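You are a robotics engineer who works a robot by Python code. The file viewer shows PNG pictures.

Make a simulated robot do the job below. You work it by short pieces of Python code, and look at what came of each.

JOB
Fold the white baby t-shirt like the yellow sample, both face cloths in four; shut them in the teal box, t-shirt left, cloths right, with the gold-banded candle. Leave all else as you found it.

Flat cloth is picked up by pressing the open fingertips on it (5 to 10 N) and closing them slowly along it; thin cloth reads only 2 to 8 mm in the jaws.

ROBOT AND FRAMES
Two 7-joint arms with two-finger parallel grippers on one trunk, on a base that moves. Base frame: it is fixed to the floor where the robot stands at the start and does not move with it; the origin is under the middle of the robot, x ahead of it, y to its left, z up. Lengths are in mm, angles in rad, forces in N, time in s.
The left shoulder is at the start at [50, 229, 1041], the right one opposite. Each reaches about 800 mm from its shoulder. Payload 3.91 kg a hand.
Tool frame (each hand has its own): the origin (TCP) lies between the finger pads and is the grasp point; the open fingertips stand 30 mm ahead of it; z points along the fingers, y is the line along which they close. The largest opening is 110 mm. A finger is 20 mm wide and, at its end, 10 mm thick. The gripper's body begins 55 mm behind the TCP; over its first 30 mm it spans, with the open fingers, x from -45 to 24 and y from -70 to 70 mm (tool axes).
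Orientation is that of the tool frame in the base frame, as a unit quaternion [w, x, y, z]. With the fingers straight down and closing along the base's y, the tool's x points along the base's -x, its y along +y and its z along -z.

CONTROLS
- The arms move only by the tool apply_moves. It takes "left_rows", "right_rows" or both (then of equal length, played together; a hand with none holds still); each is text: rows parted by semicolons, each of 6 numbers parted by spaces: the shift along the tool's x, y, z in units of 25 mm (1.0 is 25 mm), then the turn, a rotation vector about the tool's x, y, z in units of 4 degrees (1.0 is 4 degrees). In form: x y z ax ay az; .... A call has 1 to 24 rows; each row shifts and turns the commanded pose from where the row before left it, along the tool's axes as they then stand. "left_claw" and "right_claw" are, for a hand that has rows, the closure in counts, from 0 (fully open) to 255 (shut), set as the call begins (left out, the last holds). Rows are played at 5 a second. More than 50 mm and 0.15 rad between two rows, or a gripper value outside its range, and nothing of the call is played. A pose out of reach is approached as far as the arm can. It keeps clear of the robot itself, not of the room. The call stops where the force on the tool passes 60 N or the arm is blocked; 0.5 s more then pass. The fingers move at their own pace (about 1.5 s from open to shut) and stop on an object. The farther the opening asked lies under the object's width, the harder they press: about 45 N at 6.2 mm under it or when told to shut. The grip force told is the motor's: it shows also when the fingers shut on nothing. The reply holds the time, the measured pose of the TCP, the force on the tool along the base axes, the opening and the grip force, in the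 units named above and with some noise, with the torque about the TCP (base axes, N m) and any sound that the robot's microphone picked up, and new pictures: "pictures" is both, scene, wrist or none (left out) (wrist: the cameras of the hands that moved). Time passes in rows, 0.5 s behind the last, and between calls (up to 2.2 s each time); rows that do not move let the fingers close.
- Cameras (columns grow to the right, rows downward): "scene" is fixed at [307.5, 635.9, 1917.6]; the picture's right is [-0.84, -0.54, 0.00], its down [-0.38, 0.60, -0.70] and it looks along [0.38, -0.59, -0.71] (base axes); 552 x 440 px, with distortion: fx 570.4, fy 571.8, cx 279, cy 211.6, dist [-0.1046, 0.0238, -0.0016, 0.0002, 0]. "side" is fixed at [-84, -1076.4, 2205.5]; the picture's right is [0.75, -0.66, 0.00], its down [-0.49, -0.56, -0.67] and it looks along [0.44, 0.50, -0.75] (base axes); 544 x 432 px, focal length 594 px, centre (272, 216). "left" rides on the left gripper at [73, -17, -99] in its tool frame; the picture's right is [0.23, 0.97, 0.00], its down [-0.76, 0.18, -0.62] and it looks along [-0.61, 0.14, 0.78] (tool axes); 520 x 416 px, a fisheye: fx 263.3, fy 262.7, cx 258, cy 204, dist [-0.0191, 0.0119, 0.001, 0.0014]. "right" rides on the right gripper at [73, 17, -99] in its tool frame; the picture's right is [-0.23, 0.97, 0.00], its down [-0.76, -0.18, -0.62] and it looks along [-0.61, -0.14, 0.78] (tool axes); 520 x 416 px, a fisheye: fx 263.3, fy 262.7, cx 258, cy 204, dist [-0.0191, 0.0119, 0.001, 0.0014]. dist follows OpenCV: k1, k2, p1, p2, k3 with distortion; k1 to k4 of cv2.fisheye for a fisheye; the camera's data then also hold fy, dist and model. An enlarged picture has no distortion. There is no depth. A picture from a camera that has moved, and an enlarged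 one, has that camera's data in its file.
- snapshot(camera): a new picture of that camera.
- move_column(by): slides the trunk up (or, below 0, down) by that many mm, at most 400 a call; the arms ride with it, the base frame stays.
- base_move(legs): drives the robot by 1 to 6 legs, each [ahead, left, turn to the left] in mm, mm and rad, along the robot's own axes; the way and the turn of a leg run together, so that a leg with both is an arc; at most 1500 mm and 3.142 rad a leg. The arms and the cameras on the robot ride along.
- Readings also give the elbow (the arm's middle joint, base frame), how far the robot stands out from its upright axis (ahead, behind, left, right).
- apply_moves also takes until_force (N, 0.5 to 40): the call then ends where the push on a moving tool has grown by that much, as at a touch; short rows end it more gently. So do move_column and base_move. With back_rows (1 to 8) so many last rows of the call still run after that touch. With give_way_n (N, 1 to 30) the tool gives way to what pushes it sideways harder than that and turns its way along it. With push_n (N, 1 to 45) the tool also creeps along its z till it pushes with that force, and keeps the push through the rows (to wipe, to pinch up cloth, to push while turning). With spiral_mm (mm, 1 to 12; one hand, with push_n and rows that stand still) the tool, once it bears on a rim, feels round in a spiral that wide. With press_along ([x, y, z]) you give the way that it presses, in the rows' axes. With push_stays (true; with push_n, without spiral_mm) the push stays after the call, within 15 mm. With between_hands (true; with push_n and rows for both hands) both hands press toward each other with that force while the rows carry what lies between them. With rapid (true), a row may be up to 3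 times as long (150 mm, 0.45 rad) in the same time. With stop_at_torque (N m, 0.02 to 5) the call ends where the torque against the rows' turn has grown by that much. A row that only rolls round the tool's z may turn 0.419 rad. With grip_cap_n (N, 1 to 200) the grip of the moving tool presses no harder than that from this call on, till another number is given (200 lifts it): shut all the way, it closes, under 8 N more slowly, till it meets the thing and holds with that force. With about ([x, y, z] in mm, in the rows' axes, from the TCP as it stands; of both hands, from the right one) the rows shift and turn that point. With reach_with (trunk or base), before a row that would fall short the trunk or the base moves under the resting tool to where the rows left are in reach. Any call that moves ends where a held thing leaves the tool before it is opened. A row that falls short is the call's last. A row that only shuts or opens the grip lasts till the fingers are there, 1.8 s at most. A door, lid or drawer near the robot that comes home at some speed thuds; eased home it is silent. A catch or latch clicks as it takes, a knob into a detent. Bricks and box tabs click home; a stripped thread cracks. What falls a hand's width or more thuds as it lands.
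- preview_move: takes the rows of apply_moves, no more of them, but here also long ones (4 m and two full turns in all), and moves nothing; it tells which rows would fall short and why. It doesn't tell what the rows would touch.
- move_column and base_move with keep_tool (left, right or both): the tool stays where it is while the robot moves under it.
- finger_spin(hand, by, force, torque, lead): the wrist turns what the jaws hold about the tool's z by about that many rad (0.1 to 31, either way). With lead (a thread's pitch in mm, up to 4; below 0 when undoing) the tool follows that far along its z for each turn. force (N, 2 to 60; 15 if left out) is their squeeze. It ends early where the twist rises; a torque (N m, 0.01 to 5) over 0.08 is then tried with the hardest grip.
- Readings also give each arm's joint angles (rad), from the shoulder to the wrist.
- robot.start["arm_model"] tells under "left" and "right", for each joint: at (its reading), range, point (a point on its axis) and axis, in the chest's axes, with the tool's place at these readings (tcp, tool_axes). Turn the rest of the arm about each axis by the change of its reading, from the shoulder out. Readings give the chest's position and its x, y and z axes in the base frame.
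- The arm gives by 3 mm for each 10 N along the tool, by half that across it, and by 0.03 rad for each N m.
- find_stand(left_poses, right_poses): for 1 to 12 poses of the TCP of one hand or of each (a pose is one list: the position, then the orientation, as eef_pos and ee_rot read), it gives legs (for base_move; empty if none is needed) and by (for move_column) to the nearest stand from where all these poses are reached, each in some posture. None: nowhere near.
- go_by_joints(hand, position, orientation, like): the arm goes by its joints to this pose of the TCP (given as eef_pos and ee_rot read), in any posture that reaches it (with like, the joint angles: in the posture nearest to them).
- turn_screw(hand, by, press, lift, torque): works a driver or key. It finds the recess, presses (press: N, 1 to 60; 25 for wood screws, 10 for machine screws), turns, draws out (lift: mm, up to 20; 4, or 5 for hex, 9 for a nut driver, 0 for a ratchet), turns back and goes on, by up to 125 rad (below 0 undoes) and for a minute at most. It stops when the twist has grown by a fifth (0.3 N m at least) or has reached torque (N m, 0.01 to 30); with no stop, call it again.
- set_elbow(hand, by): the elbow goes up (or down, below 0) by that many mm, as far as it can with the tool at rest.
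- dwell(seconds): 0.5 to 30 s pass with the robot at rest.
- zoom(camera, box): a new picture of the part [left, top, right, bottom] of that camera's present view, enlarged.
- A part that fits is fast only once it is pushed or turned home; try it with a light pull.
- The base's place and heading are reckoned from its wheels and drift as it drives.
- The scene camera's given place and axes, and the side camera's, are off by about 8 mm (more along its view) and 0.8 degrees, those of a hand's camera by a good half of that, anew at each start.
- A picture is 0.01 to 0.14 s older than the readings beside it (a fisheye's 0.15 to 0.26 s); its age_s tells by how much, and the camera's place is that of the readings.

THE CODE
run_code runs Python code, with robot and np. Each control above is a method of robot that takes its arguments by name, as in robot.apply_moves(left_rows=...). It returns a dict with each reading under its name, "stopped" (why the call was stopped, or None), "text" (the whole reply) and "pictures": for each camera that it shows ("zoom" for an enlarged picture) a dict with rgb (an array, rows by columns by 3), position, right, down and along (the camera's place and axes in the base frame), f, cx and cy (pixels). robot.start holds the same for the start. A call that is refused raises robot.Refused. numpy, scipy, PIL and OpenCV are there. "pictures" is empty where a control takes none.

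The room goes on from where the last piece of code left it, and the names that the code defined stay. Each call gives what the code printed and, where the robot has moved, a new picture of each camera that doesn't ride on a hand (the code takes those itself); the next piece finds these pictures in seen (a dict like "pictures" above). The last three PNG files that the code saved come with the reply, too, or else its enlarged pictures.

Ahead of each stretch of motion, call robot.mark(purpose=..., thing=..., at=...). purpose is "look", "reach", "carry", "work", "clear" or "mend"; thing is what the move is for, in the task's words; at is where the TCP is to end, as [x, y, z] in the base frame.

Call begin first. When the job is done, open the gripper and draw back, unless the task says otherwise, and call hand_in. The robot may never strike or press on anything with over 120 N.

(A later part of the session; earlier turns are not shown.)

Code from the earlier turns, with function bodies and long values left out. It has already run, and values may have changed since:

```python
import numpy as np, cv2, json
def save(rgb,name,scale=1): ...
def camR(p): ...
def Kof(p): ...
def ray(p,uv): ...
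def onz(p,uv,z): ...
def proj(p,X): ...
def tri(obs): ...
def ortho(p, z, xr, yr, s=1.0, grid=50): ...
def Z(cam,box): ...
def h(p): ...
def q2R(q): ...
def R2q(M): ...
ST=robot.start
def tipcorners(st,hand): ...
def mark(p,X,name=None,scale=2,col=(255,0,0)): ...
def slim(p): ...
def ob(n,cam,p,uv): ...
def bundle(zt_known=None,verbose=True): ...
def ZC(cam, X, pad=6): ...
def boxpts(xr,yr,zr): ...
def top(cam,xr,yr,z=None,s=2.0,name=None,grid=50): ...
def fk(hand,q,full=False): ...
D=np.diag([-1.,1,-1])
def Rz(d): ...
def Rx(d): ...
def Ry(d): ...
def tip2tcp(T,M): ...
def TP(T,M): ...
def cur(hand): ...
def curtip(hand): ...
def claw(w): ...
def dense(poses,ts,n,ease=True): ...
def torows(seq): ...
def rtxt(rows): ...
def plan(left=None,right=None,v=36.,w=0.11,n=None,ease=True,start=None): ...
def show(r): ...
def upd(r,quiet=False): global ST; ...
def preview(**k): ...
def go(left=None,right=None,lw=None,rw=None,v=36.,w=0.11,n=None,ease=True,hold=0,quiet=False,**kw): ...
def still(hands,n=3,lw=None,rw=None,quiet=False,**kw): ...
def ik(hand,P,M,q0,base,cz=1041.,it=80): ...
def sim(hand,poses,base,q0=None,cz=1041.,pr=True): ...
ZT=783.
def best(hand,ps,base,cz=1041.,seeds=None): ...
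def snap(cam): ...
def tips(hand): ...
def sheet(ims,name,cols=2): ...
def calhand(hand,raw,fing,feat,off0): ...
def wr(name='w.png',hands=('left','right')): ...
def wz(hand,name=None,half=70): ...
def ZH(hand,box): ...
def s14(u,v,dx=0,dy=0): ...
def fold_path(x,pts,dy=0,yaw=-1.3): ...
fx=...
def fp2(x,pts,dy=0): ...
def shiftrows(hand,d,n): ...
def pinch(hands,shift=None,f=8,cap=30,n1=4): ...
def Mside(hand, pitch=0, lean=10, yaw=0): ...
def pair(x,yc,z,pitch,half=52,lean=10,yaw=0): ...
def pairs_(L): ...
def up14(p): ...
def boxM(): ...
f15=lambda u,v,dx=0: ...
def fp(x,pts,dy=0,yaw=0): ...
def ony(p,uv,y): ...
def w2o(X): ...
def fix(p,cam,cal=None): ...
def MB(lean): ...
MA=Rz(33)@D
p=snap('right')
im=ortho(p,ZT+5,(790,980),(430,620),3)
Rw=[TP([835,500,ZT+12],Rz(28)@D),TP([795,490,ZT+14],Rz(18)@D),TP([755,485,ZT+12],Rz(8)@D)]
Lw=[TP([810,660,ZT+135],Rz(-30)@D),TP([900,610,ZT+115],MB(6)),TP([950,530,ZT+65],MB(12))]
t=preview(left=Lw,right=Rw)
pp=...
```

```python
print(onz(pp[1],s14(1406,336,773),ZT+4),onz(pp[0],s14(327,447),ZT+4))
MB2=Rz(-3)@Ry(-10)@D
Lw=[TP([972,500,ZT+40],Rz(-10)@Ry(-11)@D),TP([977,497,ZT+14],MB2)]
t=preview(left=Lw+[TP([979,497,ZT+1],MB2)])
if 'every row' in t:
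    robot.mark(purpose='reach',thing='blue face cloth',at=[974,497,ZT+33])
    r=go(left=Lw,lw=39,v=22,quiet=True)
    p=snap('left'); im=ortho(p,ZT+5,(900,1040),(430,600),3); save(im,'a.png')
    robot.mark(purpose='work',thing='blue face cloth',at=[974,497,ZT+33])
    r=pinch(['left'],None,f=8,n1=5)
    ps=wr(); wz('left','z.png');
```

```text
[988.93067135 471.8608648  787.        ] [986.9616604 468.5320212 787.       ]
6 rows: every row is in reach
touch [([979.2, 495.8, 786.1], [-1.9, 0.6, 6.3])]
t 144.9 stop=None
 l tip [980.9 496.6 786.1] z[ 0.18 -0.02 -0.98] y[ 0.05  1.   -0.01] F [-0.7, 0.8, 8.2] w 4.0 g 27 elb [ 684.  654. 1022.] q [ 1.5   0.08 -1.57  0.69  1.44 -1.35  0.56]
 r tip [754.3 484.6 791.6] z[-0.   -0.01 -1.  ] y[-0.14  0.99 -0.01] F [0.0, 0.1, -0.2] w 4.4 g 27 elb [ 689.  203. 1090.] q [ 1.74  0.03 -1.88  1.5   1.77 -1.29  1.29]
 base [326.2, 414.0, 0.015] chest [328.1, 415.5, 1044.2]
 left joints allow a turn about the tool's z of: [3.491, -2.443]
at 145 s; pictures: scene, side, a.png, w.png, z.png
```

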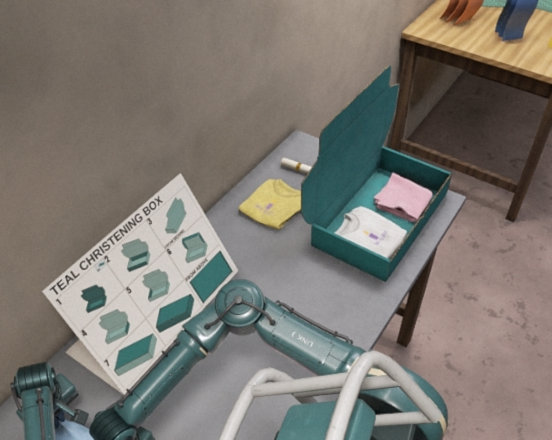

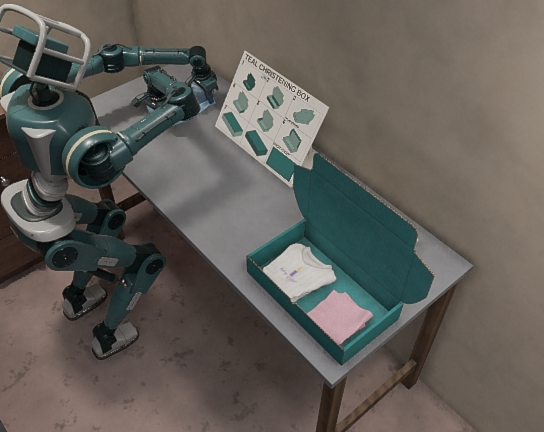

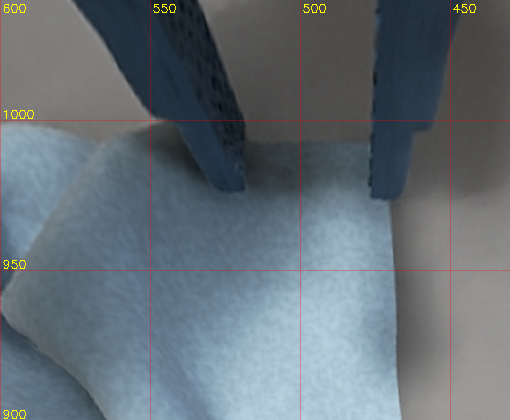

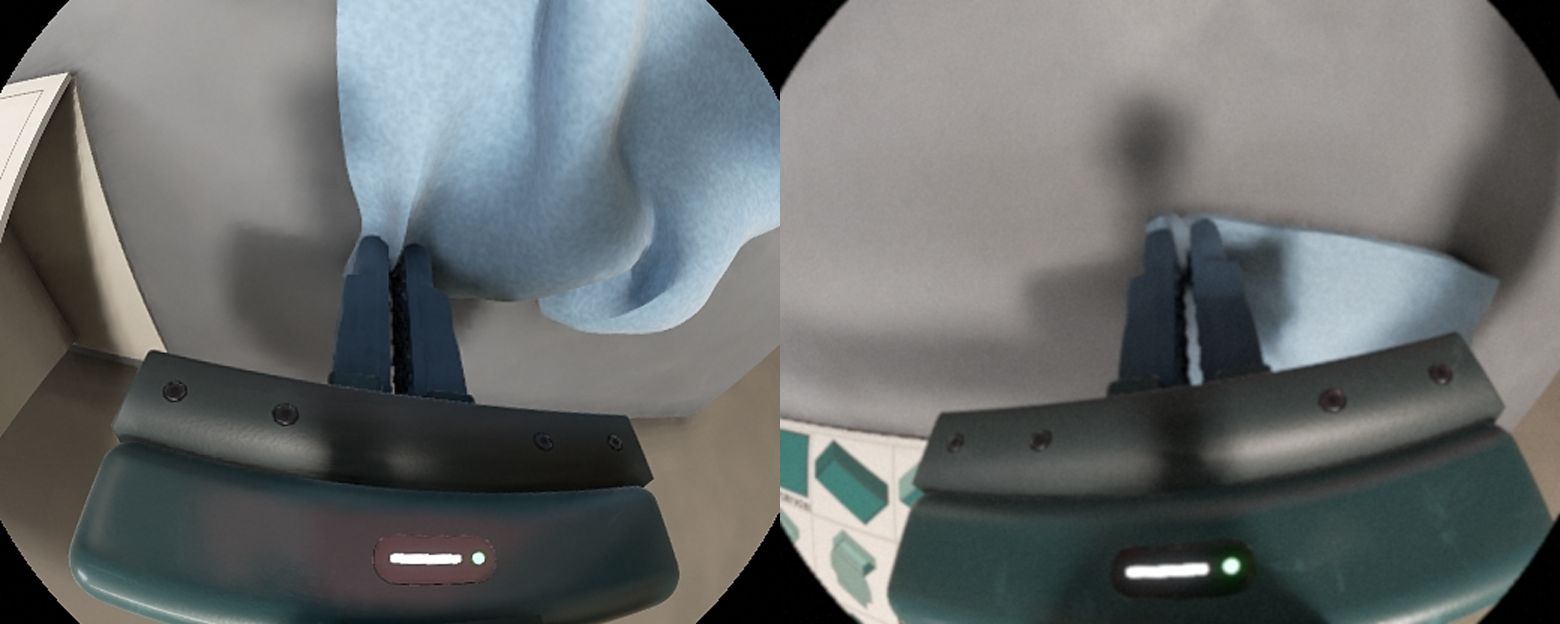

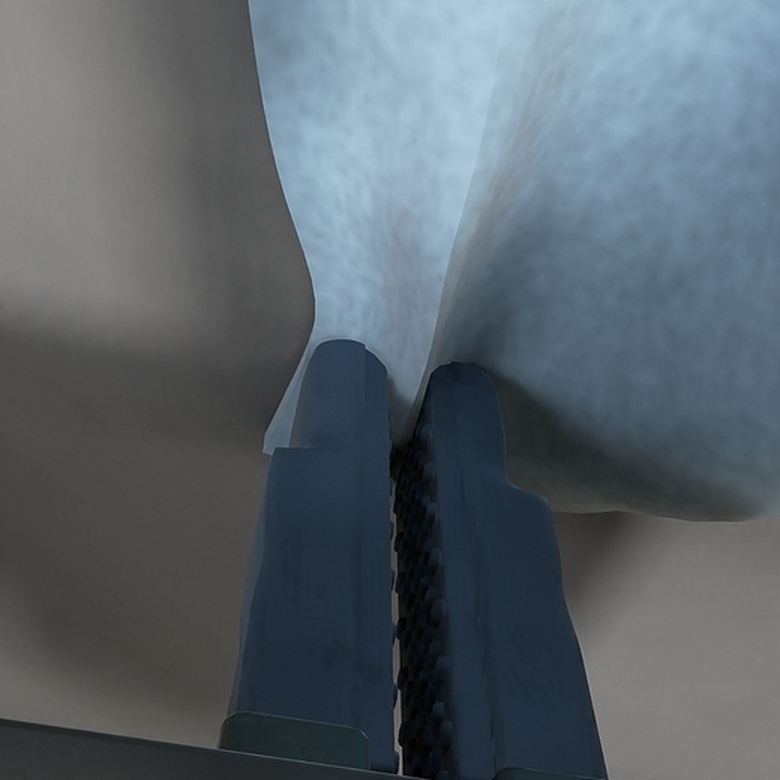

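```python
Lw=[TP([955,505,ZT+70],Rx(2)@Ry(-9)@D),TP([885,570,ZT+190],Rx(9)@Ry(-5)@D),TP([826,645,ZT+262],Rx(14)@Ry(-3)@D)]
Rw=[TP([726,497,ZT+70],Rz(4)@Rx(2)@D),TP([654,568,ZT+190],Rx(9)@D),TP([594,645,ZT+262],Rx(14)@D)]
t=preview(left=Lw,right=Rw)
if 'every row' in t:
    robot.mark(purpose='work',thing='blue face cloth',at=Lw[-1][0].tolist())
    r=go(left=Lw,right=Rw,v=24)
    ps=wr(); pp=fx(boxpts((560,860),(600,700),(ZT,ZT+260)),cams=('side',))
    sheet([up14(ZH('left',[150,0,370,200])),up14(ZH('right',[170,25,370,205]))],'a.png')
```

```text
10 rows: every row is in reach
t 148.4 stop=None
 l tip [ 825.2  643.5 1041.2] z[ 0.05  0.24 -0.97] y[0.   0.97 0.24] F [-0.5, -0.1, -0.6] w 4.0 g 27 elb [ 593.  789. 1208.] q [ 2.24  0.53 -1.92  1.4   1.92 -1.82  0.74]
 r tip [ 595.4  644.9 1045.4] z[ 0.    0.24 -0.97] y[0.   0.97 0.24] F [0.7, -0.5, 0.0] w 4.4 g 27 elb [ 617.  295. 1214.] q [ 2.19 -0.28 -1.4   1.34  2.12 -1.43  1.72]
 base [326.2, 414.0, 0.015] chest [328.8, 415.4, 1041.1]
 left joints allow a turn about the tool's z of: [3.665, -2.443] | right joints allow a turn about the tool's z of: [1.396, -4.712]
at 149 s; pictures: scene, side, w.png, z.png, a.png
```

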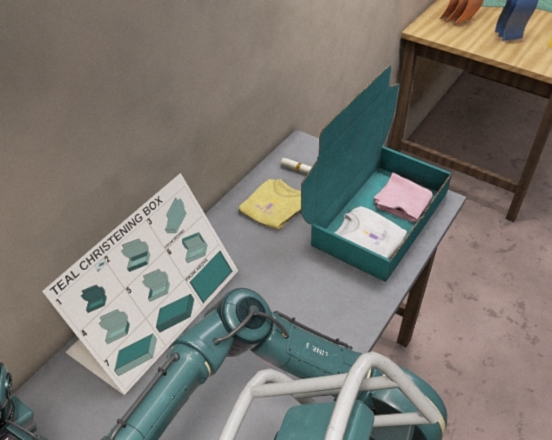

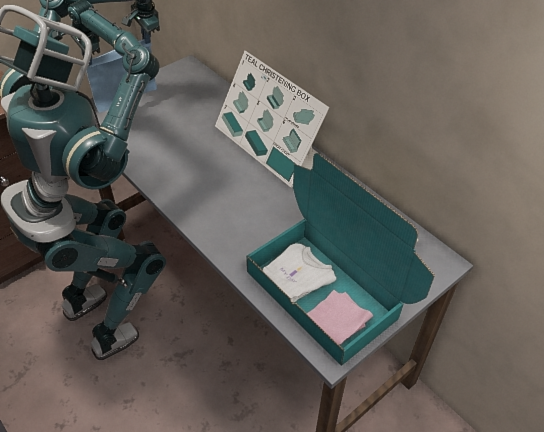

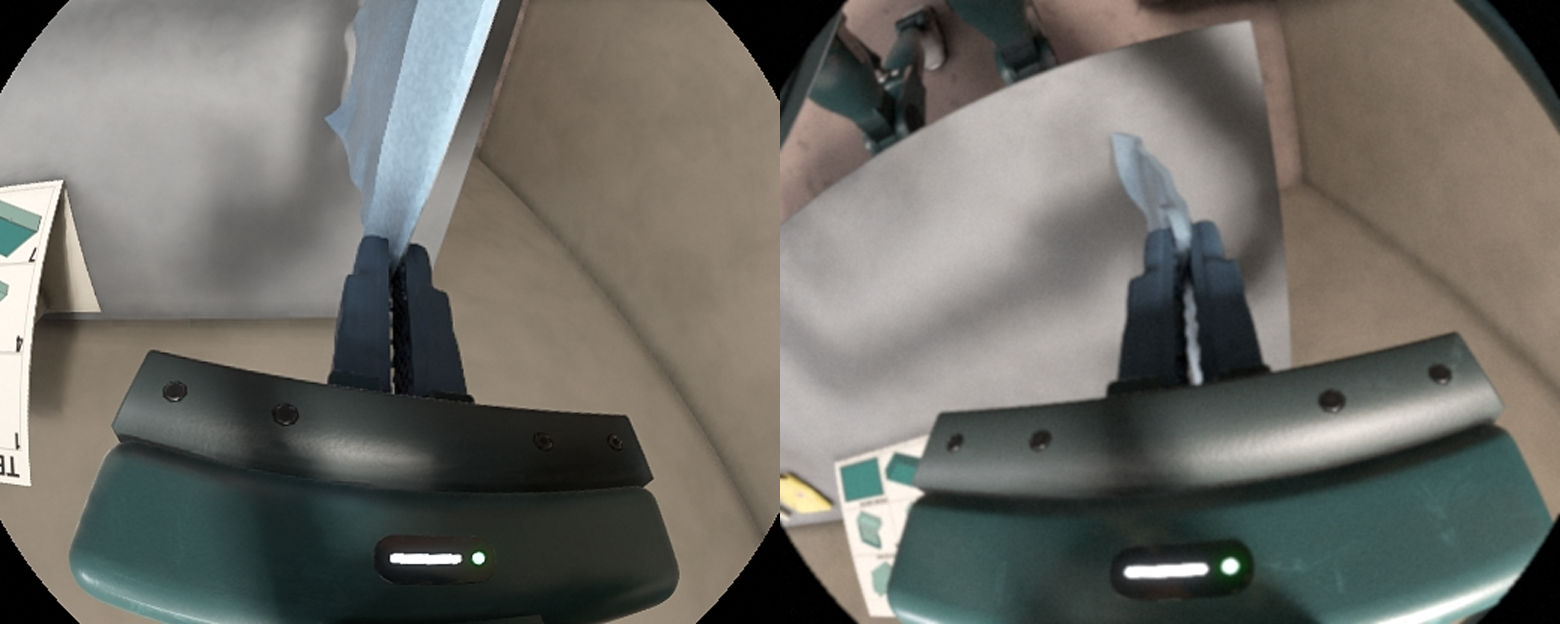

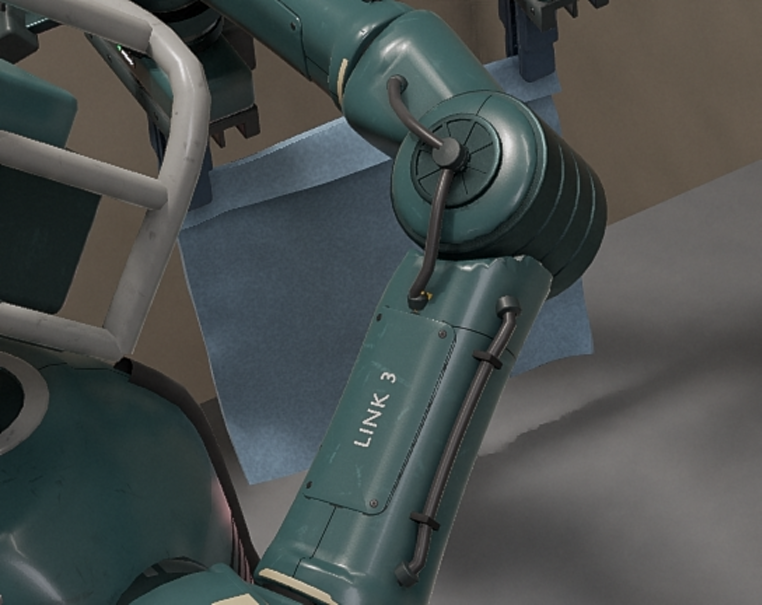

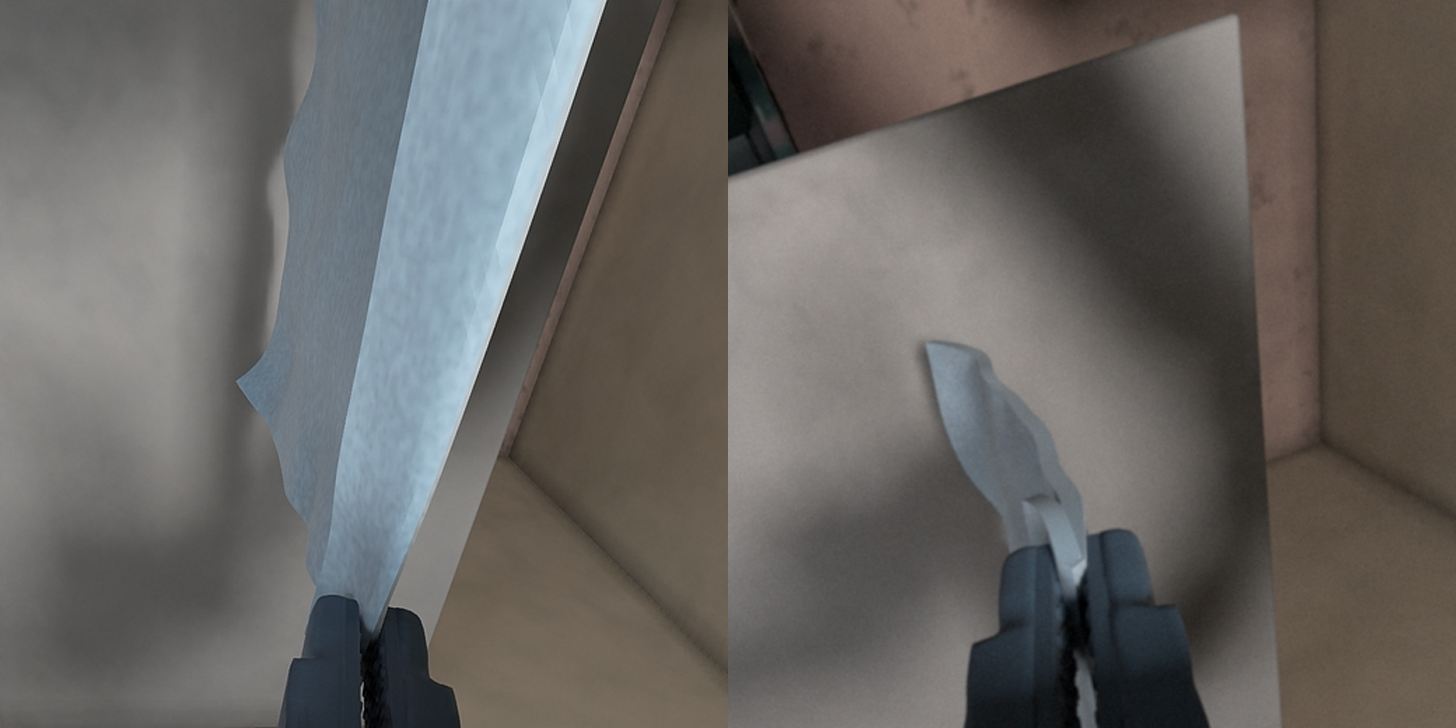

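```python
lay=[(645,222,14),(618,192,15),(540,125,15),(460,58,12),(425,26,6),(416,9,0)]
Lw=fp(826,lay); Rw=fp(595,lay)
t=preview(left=Lw,right=Rw)
if 'every row' in t:
    robot.mark(purpose='work',thing='blue face cloth',at=Lw[-1][0].tolist())
    r=go(left=Lw,right=Rw,v=21)
    ps=wr()
    sheet([ortho(p,ZT+4,(550,870),(360,700),2.2) for p in(ps['left'],ps['right'])],'a.png')
```

```text
11 rows: every row is in reach
t 155.2 stop=None
 l tip [826.8 417.  791.7] z[ 0.    0.01 -1.  ] y[-0.01  1.    0.01] F [-2.4, 0.1, 0.2] w 4.0 g 27 elb [ 681.  668. 1087.] q [ 1.74  0.12 -1.92  1.31  1.82 -1.31  1.12]
 r tip [594.2 416.1 791.3] z[ 0.    0.01 -1.  ] y[0.   1.   0.01] F [1.8, 0.0, 1.7] w 4.4 g 28 elb [ 675.  159. 1141.] q [ 1.93  0.17 -1.96  2.22  1.67 -1.09  1.98]
 base [326.2, 414.0, 0.015] chest [328.7, 415.2, 1041.1]
 left joints allow a turn about the tool's z of: [4.014, -1.92] | right joints allow a turn about the tool's z of: [1.047, -4.887]
at 155 s; pictures: scene, side, w.png, a.png
```

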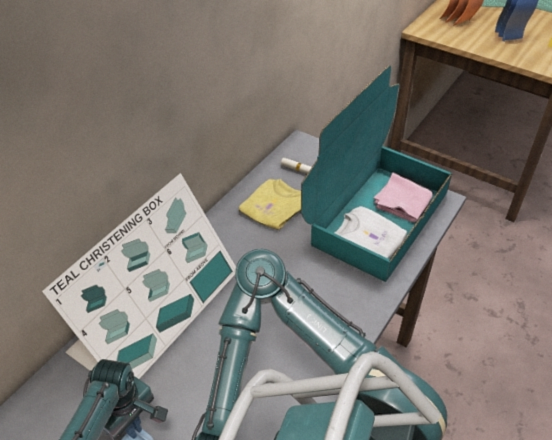

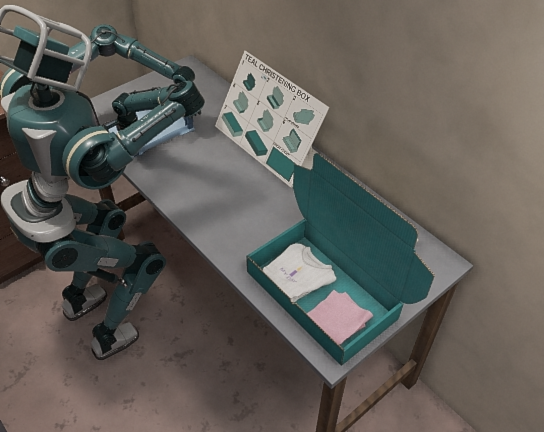

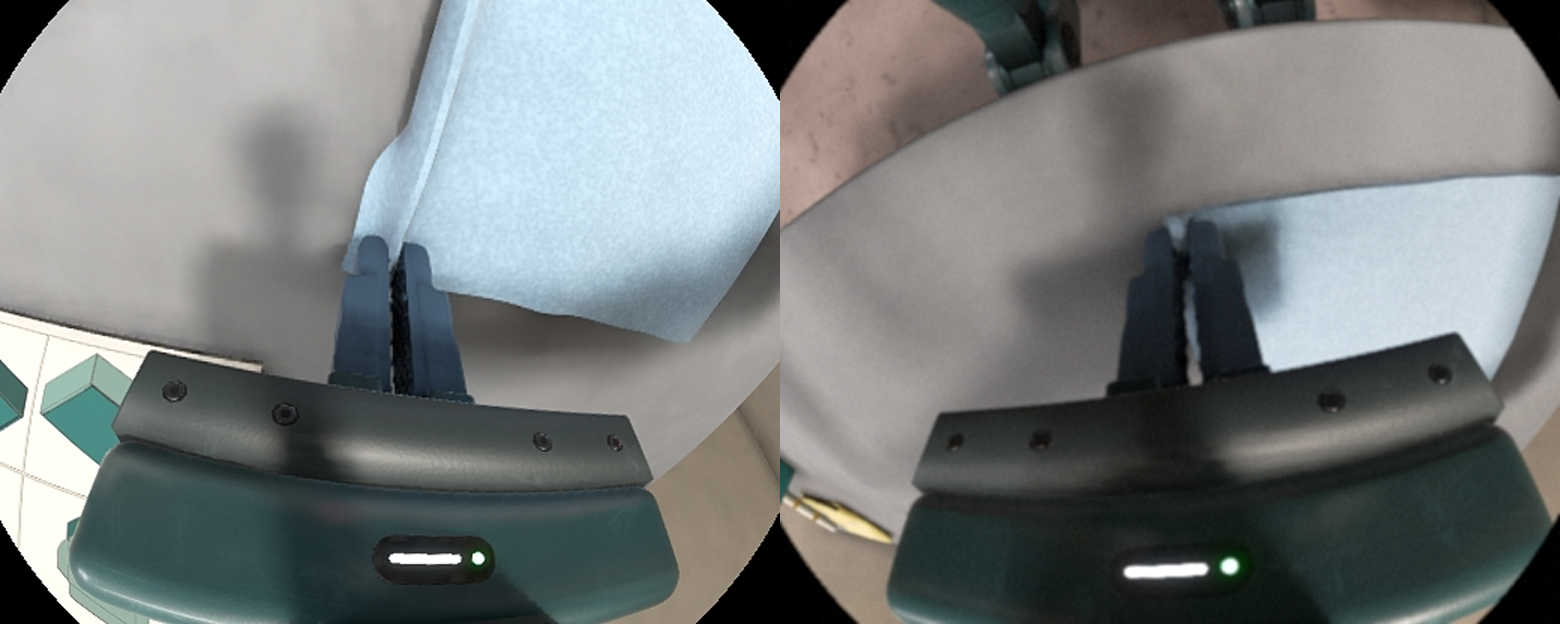

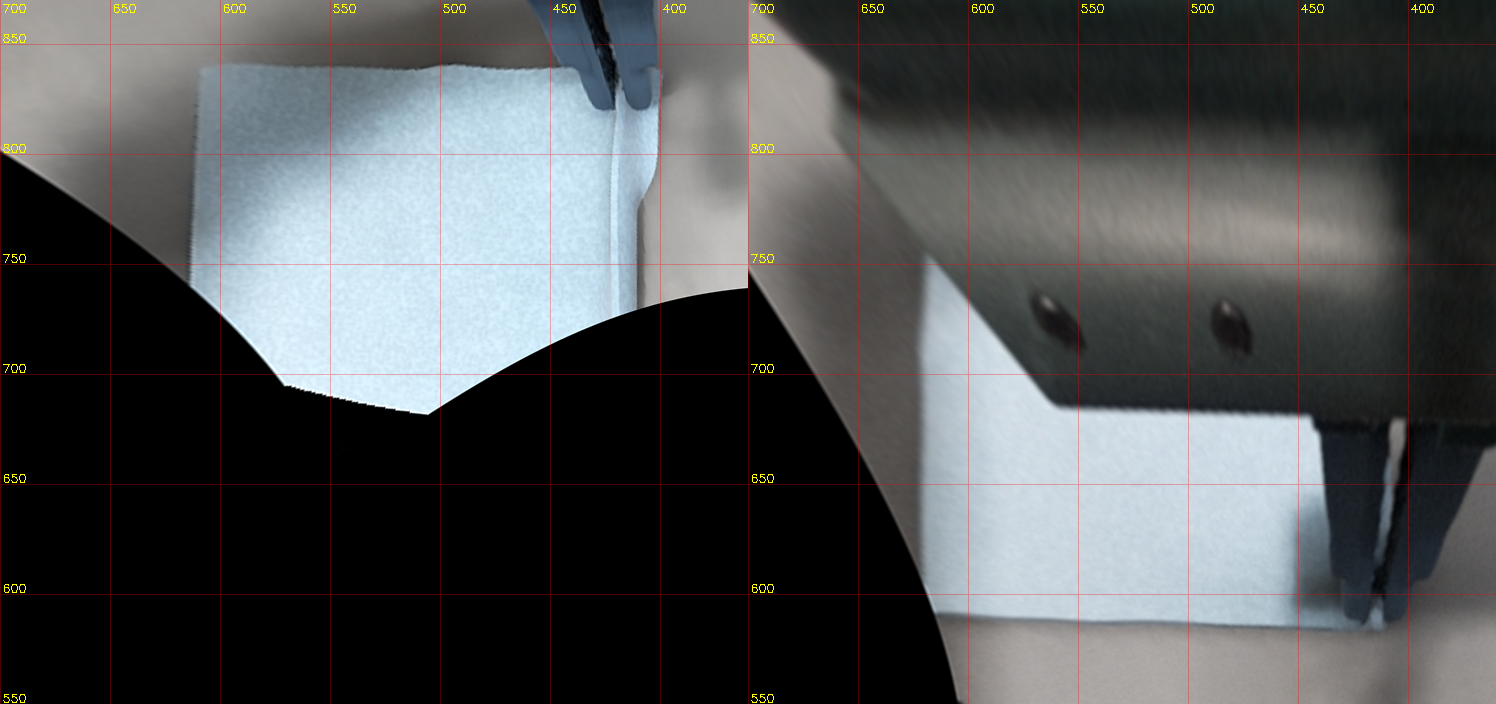

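```python
robot.mark(purpose='work',thing='blue face cloth',at=[826,396,ZT+33])
r=go(left=fp(826,[(416,2.8,0)]),right=fp(595,[(416,4.3,0)]),n=2,quiet=True)
print(ST['left_wrist_force'],ST['right_wrist_force'])
zl_,zr_=curtip('left')[2],curtip('right')[2]
a={hd+'_rows':rtxt(shiftrows(hd,[0,-20,0],3)) for hd in('left','right')}
r=upd(robot.apply_moves(left_claw=claw(44),right_claw=claw(44),**a),True)
robot.mark(purpose='reach',thing='blue face cloth',at=[824,486,ZT+90])
r=go(left=fp(825,[(396,25,0),(430,58,0),(486,60,0)]),right=fp(599,[(396,25,0),(430,58,0),(486,60,0)]),v=28)
ps=wr()
sheet([ortho(p,ZT+4,(550,870),(330,670),2.2) for p in(ps['left'],ps['right'])],'a.png')
```

```text
[-2.3, 0.9, 6.3] [1.4, -0.5, 2.2]
t 158.4 stop=None
 l tip [825.  485.9 842.5] z[-0.   -0.01 -1.  ] y[ 0.    1.   -0.01] F [0.0, -0.3, 0.2] w 44.0 g 0 elb [ 662.  735. 1116.] q [ 1.85  0.34 -1.89  1.48  1.86 -1.37  1.05]
 r tip [599.5 485.8 842.8] z[ 0. -0. -1.] y[ 0.  1. -0.] F [-0.6, -0.4, -0.2] w 43.6 g 0 elb [ 666.  214. 1163.] q [ 2.   -0.01 -1.8   1.99  1.88 -1.2   1.9 ]
 base [326.2, 414.0, 0.015] chest [328.8, 415.3, 1040.2]
 left joints allow a turn about the tool's z of: [4.014, -2.269] | right joints allow a turn about the tool's z of: [1.745, -4.887]
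at 158 s; pictures: scene, side, w.png, a.png
```

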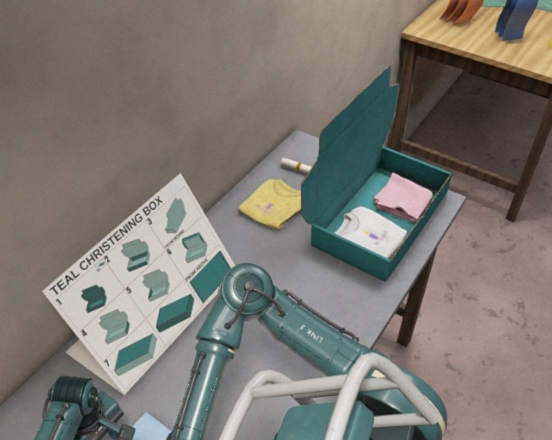

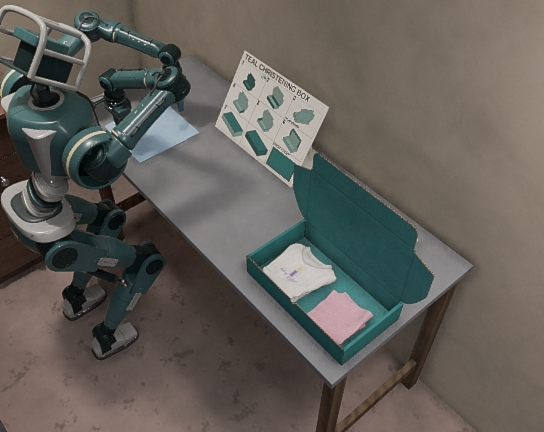

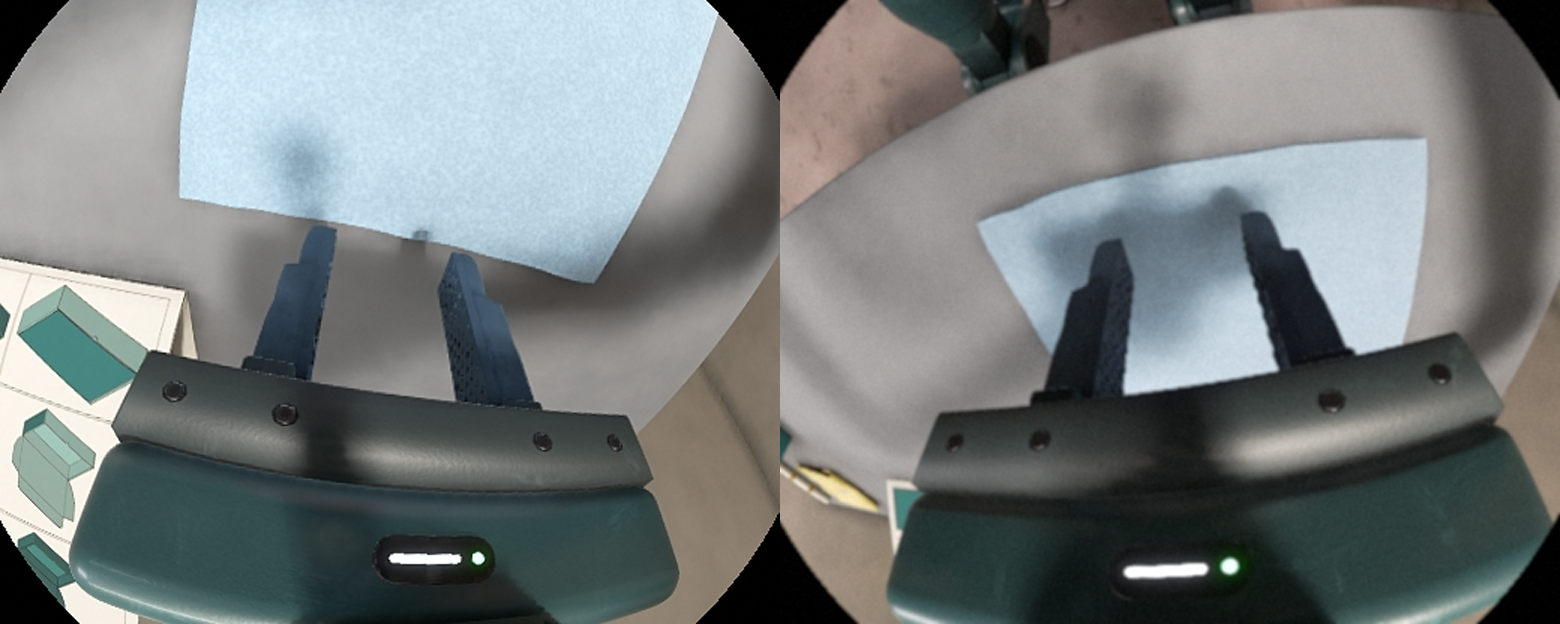

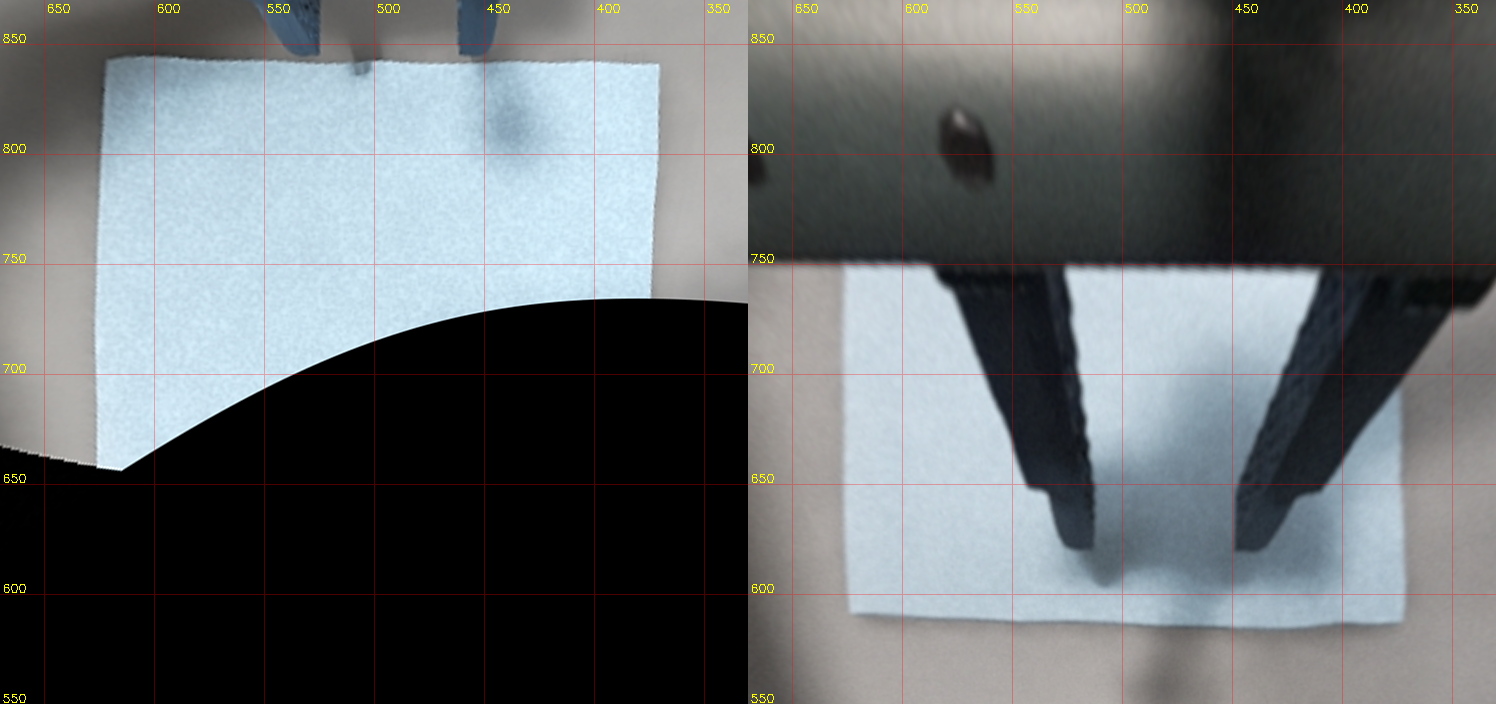

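```python
upP=[(505,60,8),(546,130,20)]; dnP=[(535,106,24),(496,75,28),(457,42,30),(432,22,32),(420,13,32)]; rel=[(417,16,32),(409,22,32),(396,34,28),(390,50,22)]
t=preview(left=fp(827,[(497,2,0)]+upP+dnP+rel),right=fp(601,[(497,2,0)]+upP+dnP+rel,1))
if 'every row' in t:
    robot.mark(purpose='reach',thing='blue face cloth',at=[827,497,ZT+33])
    r=go(left=fp(827,[(497,10,0)]),right=fp(601,[(497,11,0)],1),v=22,quiet=True)
    robot.mark(purpose='work',thing='blue face cloth',at=[827,497,ZT+33])
    r=pinch(['left','right'],None,f=8)
    ps=wr()
    sheet([ortho(p,ZT+4,(550,870),(330,670),2.2) for p in(ps['left'],ps['right'])],'a.png')
```

```text
14 rows: every row is in reach
touch [([827.3, 497.0, 785.4], [-1.4, 2.0, 8.5]), ([601.2, 497.7, 785.6], [-0.2, -2.2, 8.9])]
t 163.4 stop=None
 l tip [827.1 496.  785.1] z[-0.  0. -1.] y[0. 1. 0.] F [0.3, 0.1, 7.7] w 4.0 g 29 elb [ 668.  736. 1089.] q [ 1.76  0.34 -1.96  1.47  1.79 -1.28  1.05]
 r tip [601.1 498.5 785.6] z[ 0.    0.01 -1.  ] y[0.   1.   0.01] F [0.4, 1.2, 6.8] w 4.4 g 29 elb [ 676.  237. 1130.] q [ 1.89 -0.08 -1.92  1.95  1.75 -1.11  1.95]
 base [326.2, 414.1, 0.015] chest [328.1, 415.4, 1040.3]
 left joints allow a turn about the tool's z of: [4.014, -2.094] | right joints allow a turn about the tool's z of: [1.047, -4.887]
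at 163 s; pictures: scene, side, w.png, a.png
```

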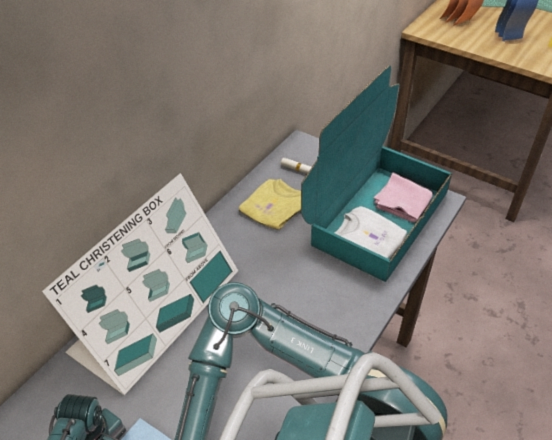

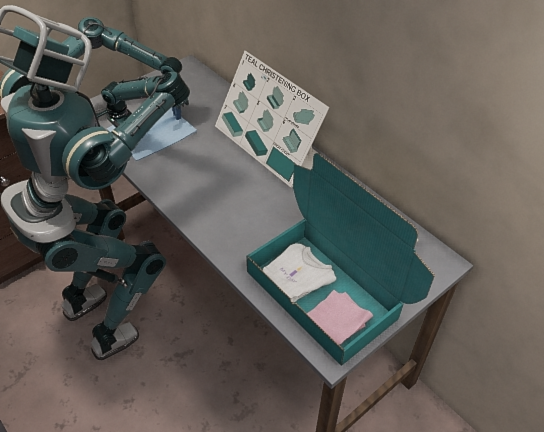

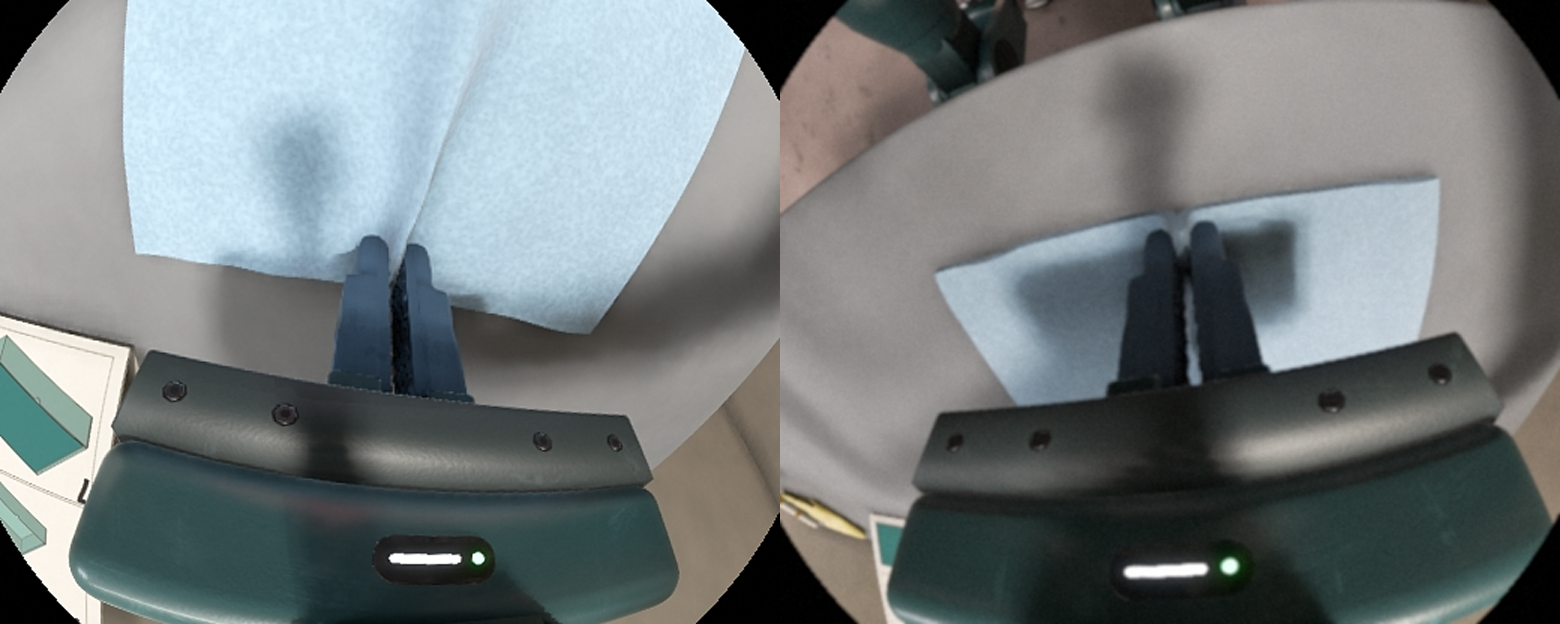

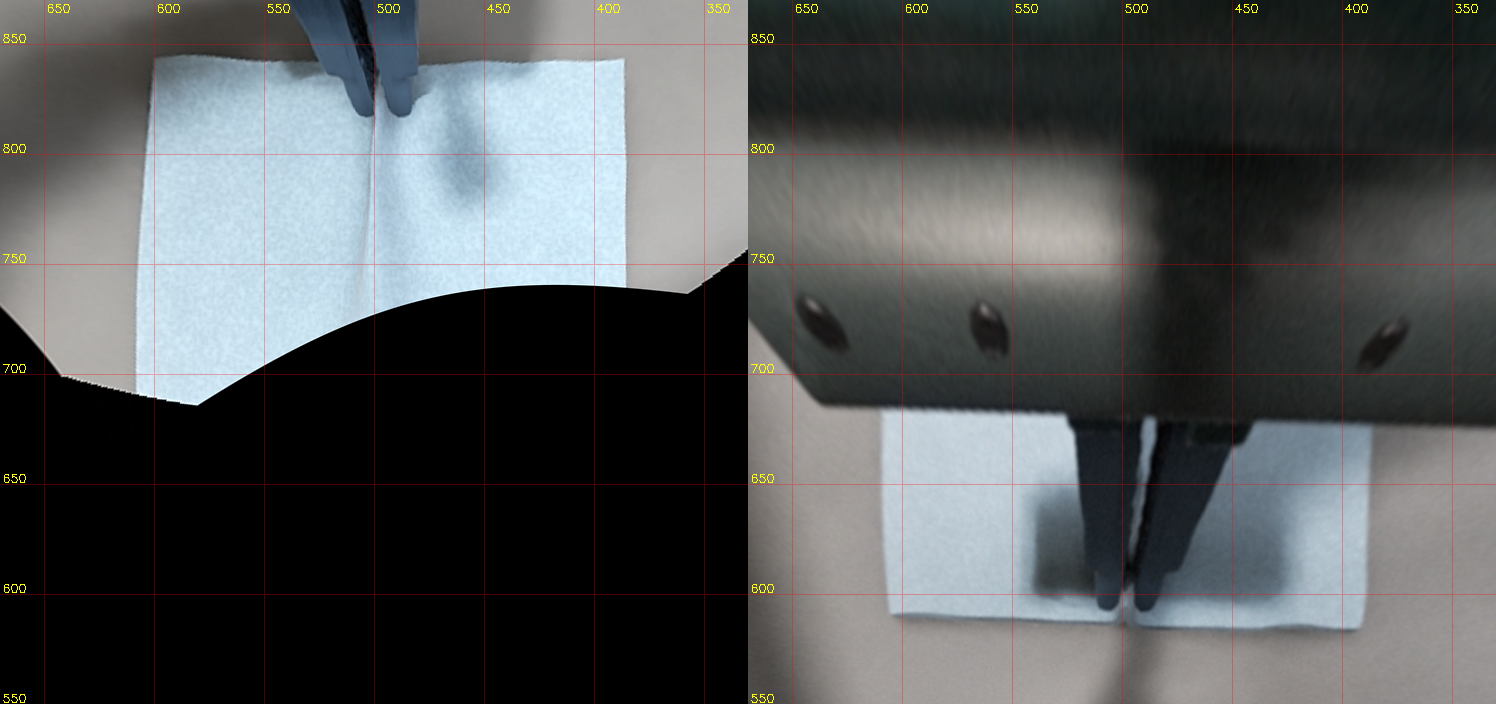

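```python
robot.mark(purpose='work',thing='blue face cloth',at=fp(827,dnP)[-1][0].tolist())
r=go(left=fp(827,upP),right=fp(601,upP,1.5),v=20,quiet=True)
p1=snap('right'); p1l=snap('left')
r=go(left=fp(827,dnP),right=fp(601,dnP,1.5),v=16)
ps=wr()
sheet([p1l['rgb'],p1['rgb']],'b.png')
sheet([ortho(p,ZT+8,(560,880),(360,580),2) for p in(ps['left'],ps['right'])],'a.png',cols=3)
```

```text
t 168.2 stop=None
 l tip [826.5 419.5 796.2] z[ 0.    0.53 -0.85] y[-0.    0.85  0.53] F [-0.1, 0.4, 0.3] w 4.0 g 28 elb [ 666.  542. 1073.] q [ 1.71 -0.3  -2.1   0.88  1.78 -1.72  1.07]
 r tip [600.3 421.3 796. ] z[-0.    0.53 -0.85] y[0.   0.85 0.53] F [0.0, -0.3, 1.4] w 4.4 g 28 elb [ 645.   26. 1083.] q [ 1.76  0.62 -2.03  2.43  1.2  -0.69  1.94]
 base [326.2, 414.1, 0.015] chest [328.5, 415.6, 1041.8]
 left joints allow a turn about the tool's z of: [4.014, -1.92] | right joints allow a turn about the tool's z of: [1.222, -6.283]
at 168 s; pictures: scene, side, w.png, b.png, a.png
```

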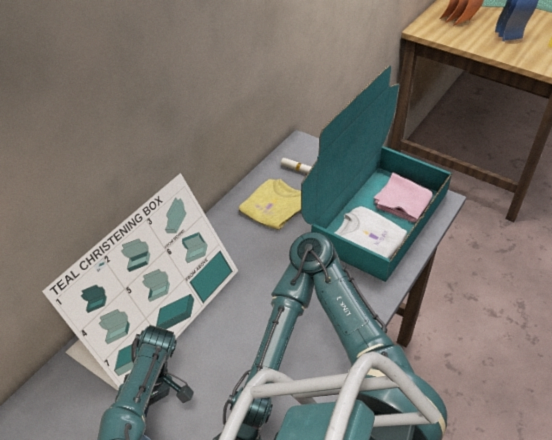

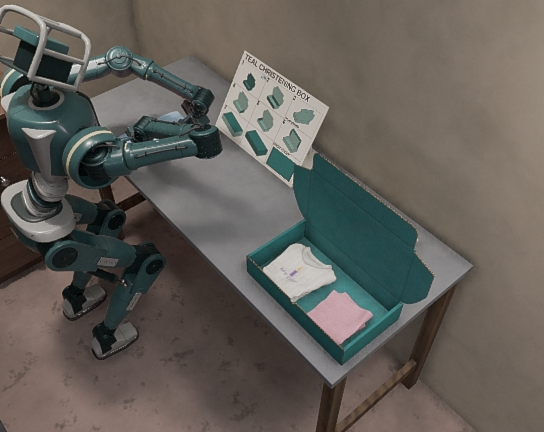

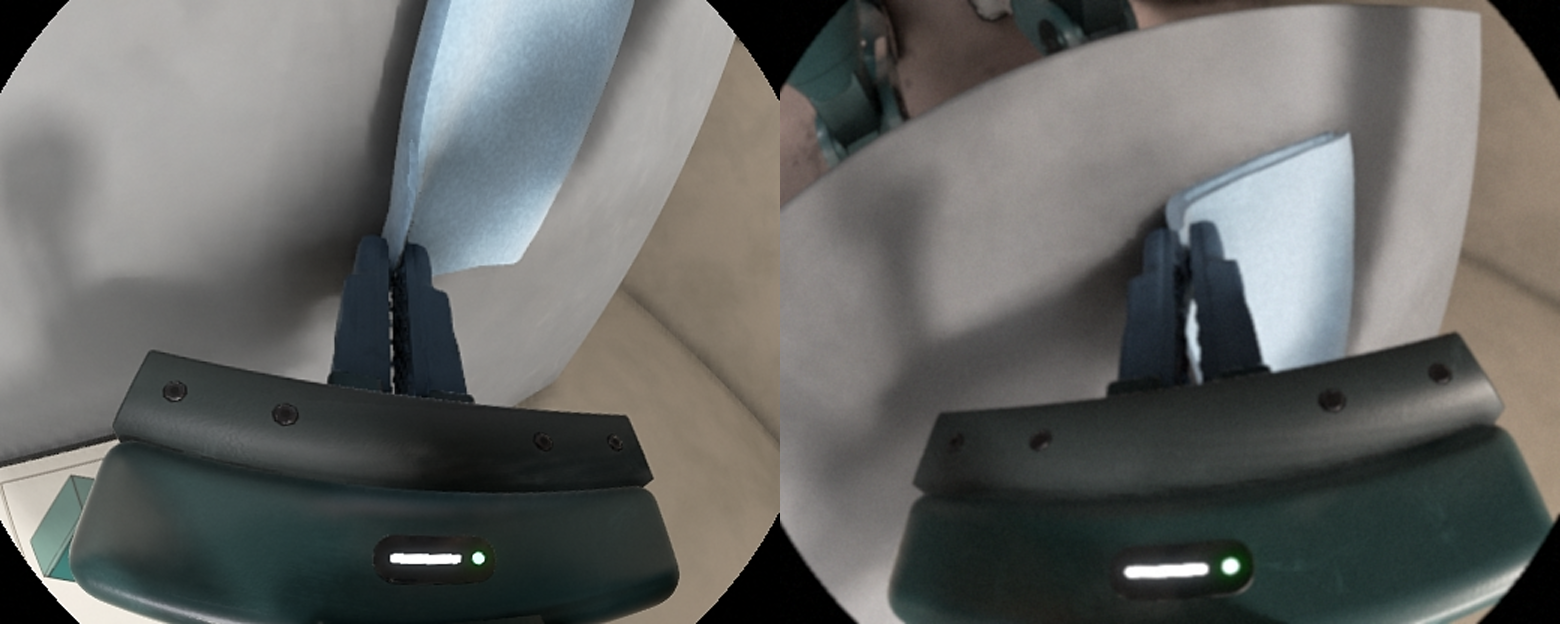

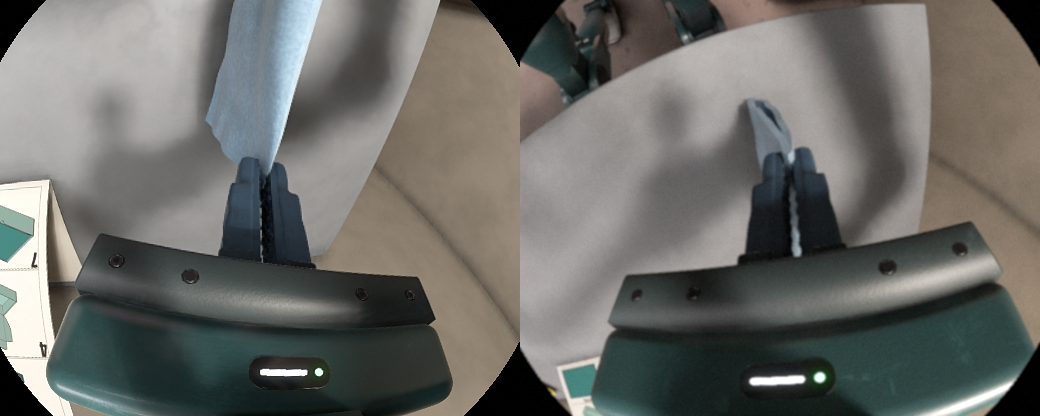

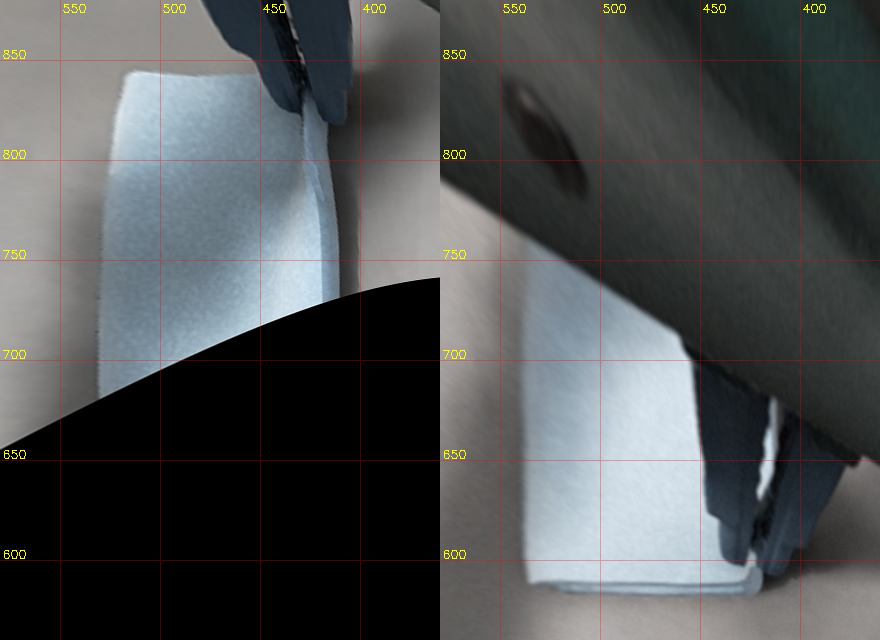

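```python
Lw=[TP([808,440,ZT+78],Rz(-28)@D),TP([742,515,ZT+70],Rz(-78)@D),TP([714,520,ZT+45],Mside('left',0,8))]
Rw=[TP([608,388,ZT+70],Rz(25)@Rx(10)@D),TP([673,398,ZT+68],Rx(8)@Rz(75)@D),TP([714,421,ZT+45],Mside('right',0,8))]
t=preview(left=fp(827,rel)+Lw,right=fp(601,rel,1.5)+Rw)
if 'every row' in t:
    robot.mark(purpose='clear',thing='blue face cloth',at=fp(827,rel)[-1][0].tolist())
    r=go(left=fp(827,rel),right=fp(601,rel,1.5),lw=17,rw=17,n=5,quiet=True)
    robot.mark(purpose='reach',thing='blue face cloth',at=Lw[-1][0].tolist())
    r=go(left=Lw,right=Rw,lw=50,rw=50,w=0.125)
    ps=wr()
    sheet([ortho(p,ZT+8,(550,890),(360,580),2.4) for p in(ps['left'],ps['right'])],'a.png',cols=3)
```

```text
18 rows: every row is in reach
t 173.3 stop=None
 l tip [713.5 519.4 827.5] z[ 0.   -0.14 -0.99] y[1. 0. 0.] F [0.1, 0.1, -0.2] w 50.4 g 0 elb [ 618.  834. 1085.] q [ 1.77  0.7  -1.78  2.05  1.7  -1.29 -0.26]
 r tip [713.9 421.8 827.8] z[ 0.    0.14 -0.99] y[-1. -0. -0.] F [-0.4, -0.7, 0.1] w 50.4 g 0 elb [ 673.  101. 1110.] q [ 1.82  0.36 -1.83  1.92  1.75 -1.19 -0.05]
 base [326.2, 414.0, 0.015] chest [328.6, 415.5, 1041.0]
 left joints allow a turn about the tool's z of: [2.618, -3.316] | right joints allow a turn about the tool's z of: [3.665, -2.967]
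at 173 s; pictures: scene, side, w.png, a.png
```

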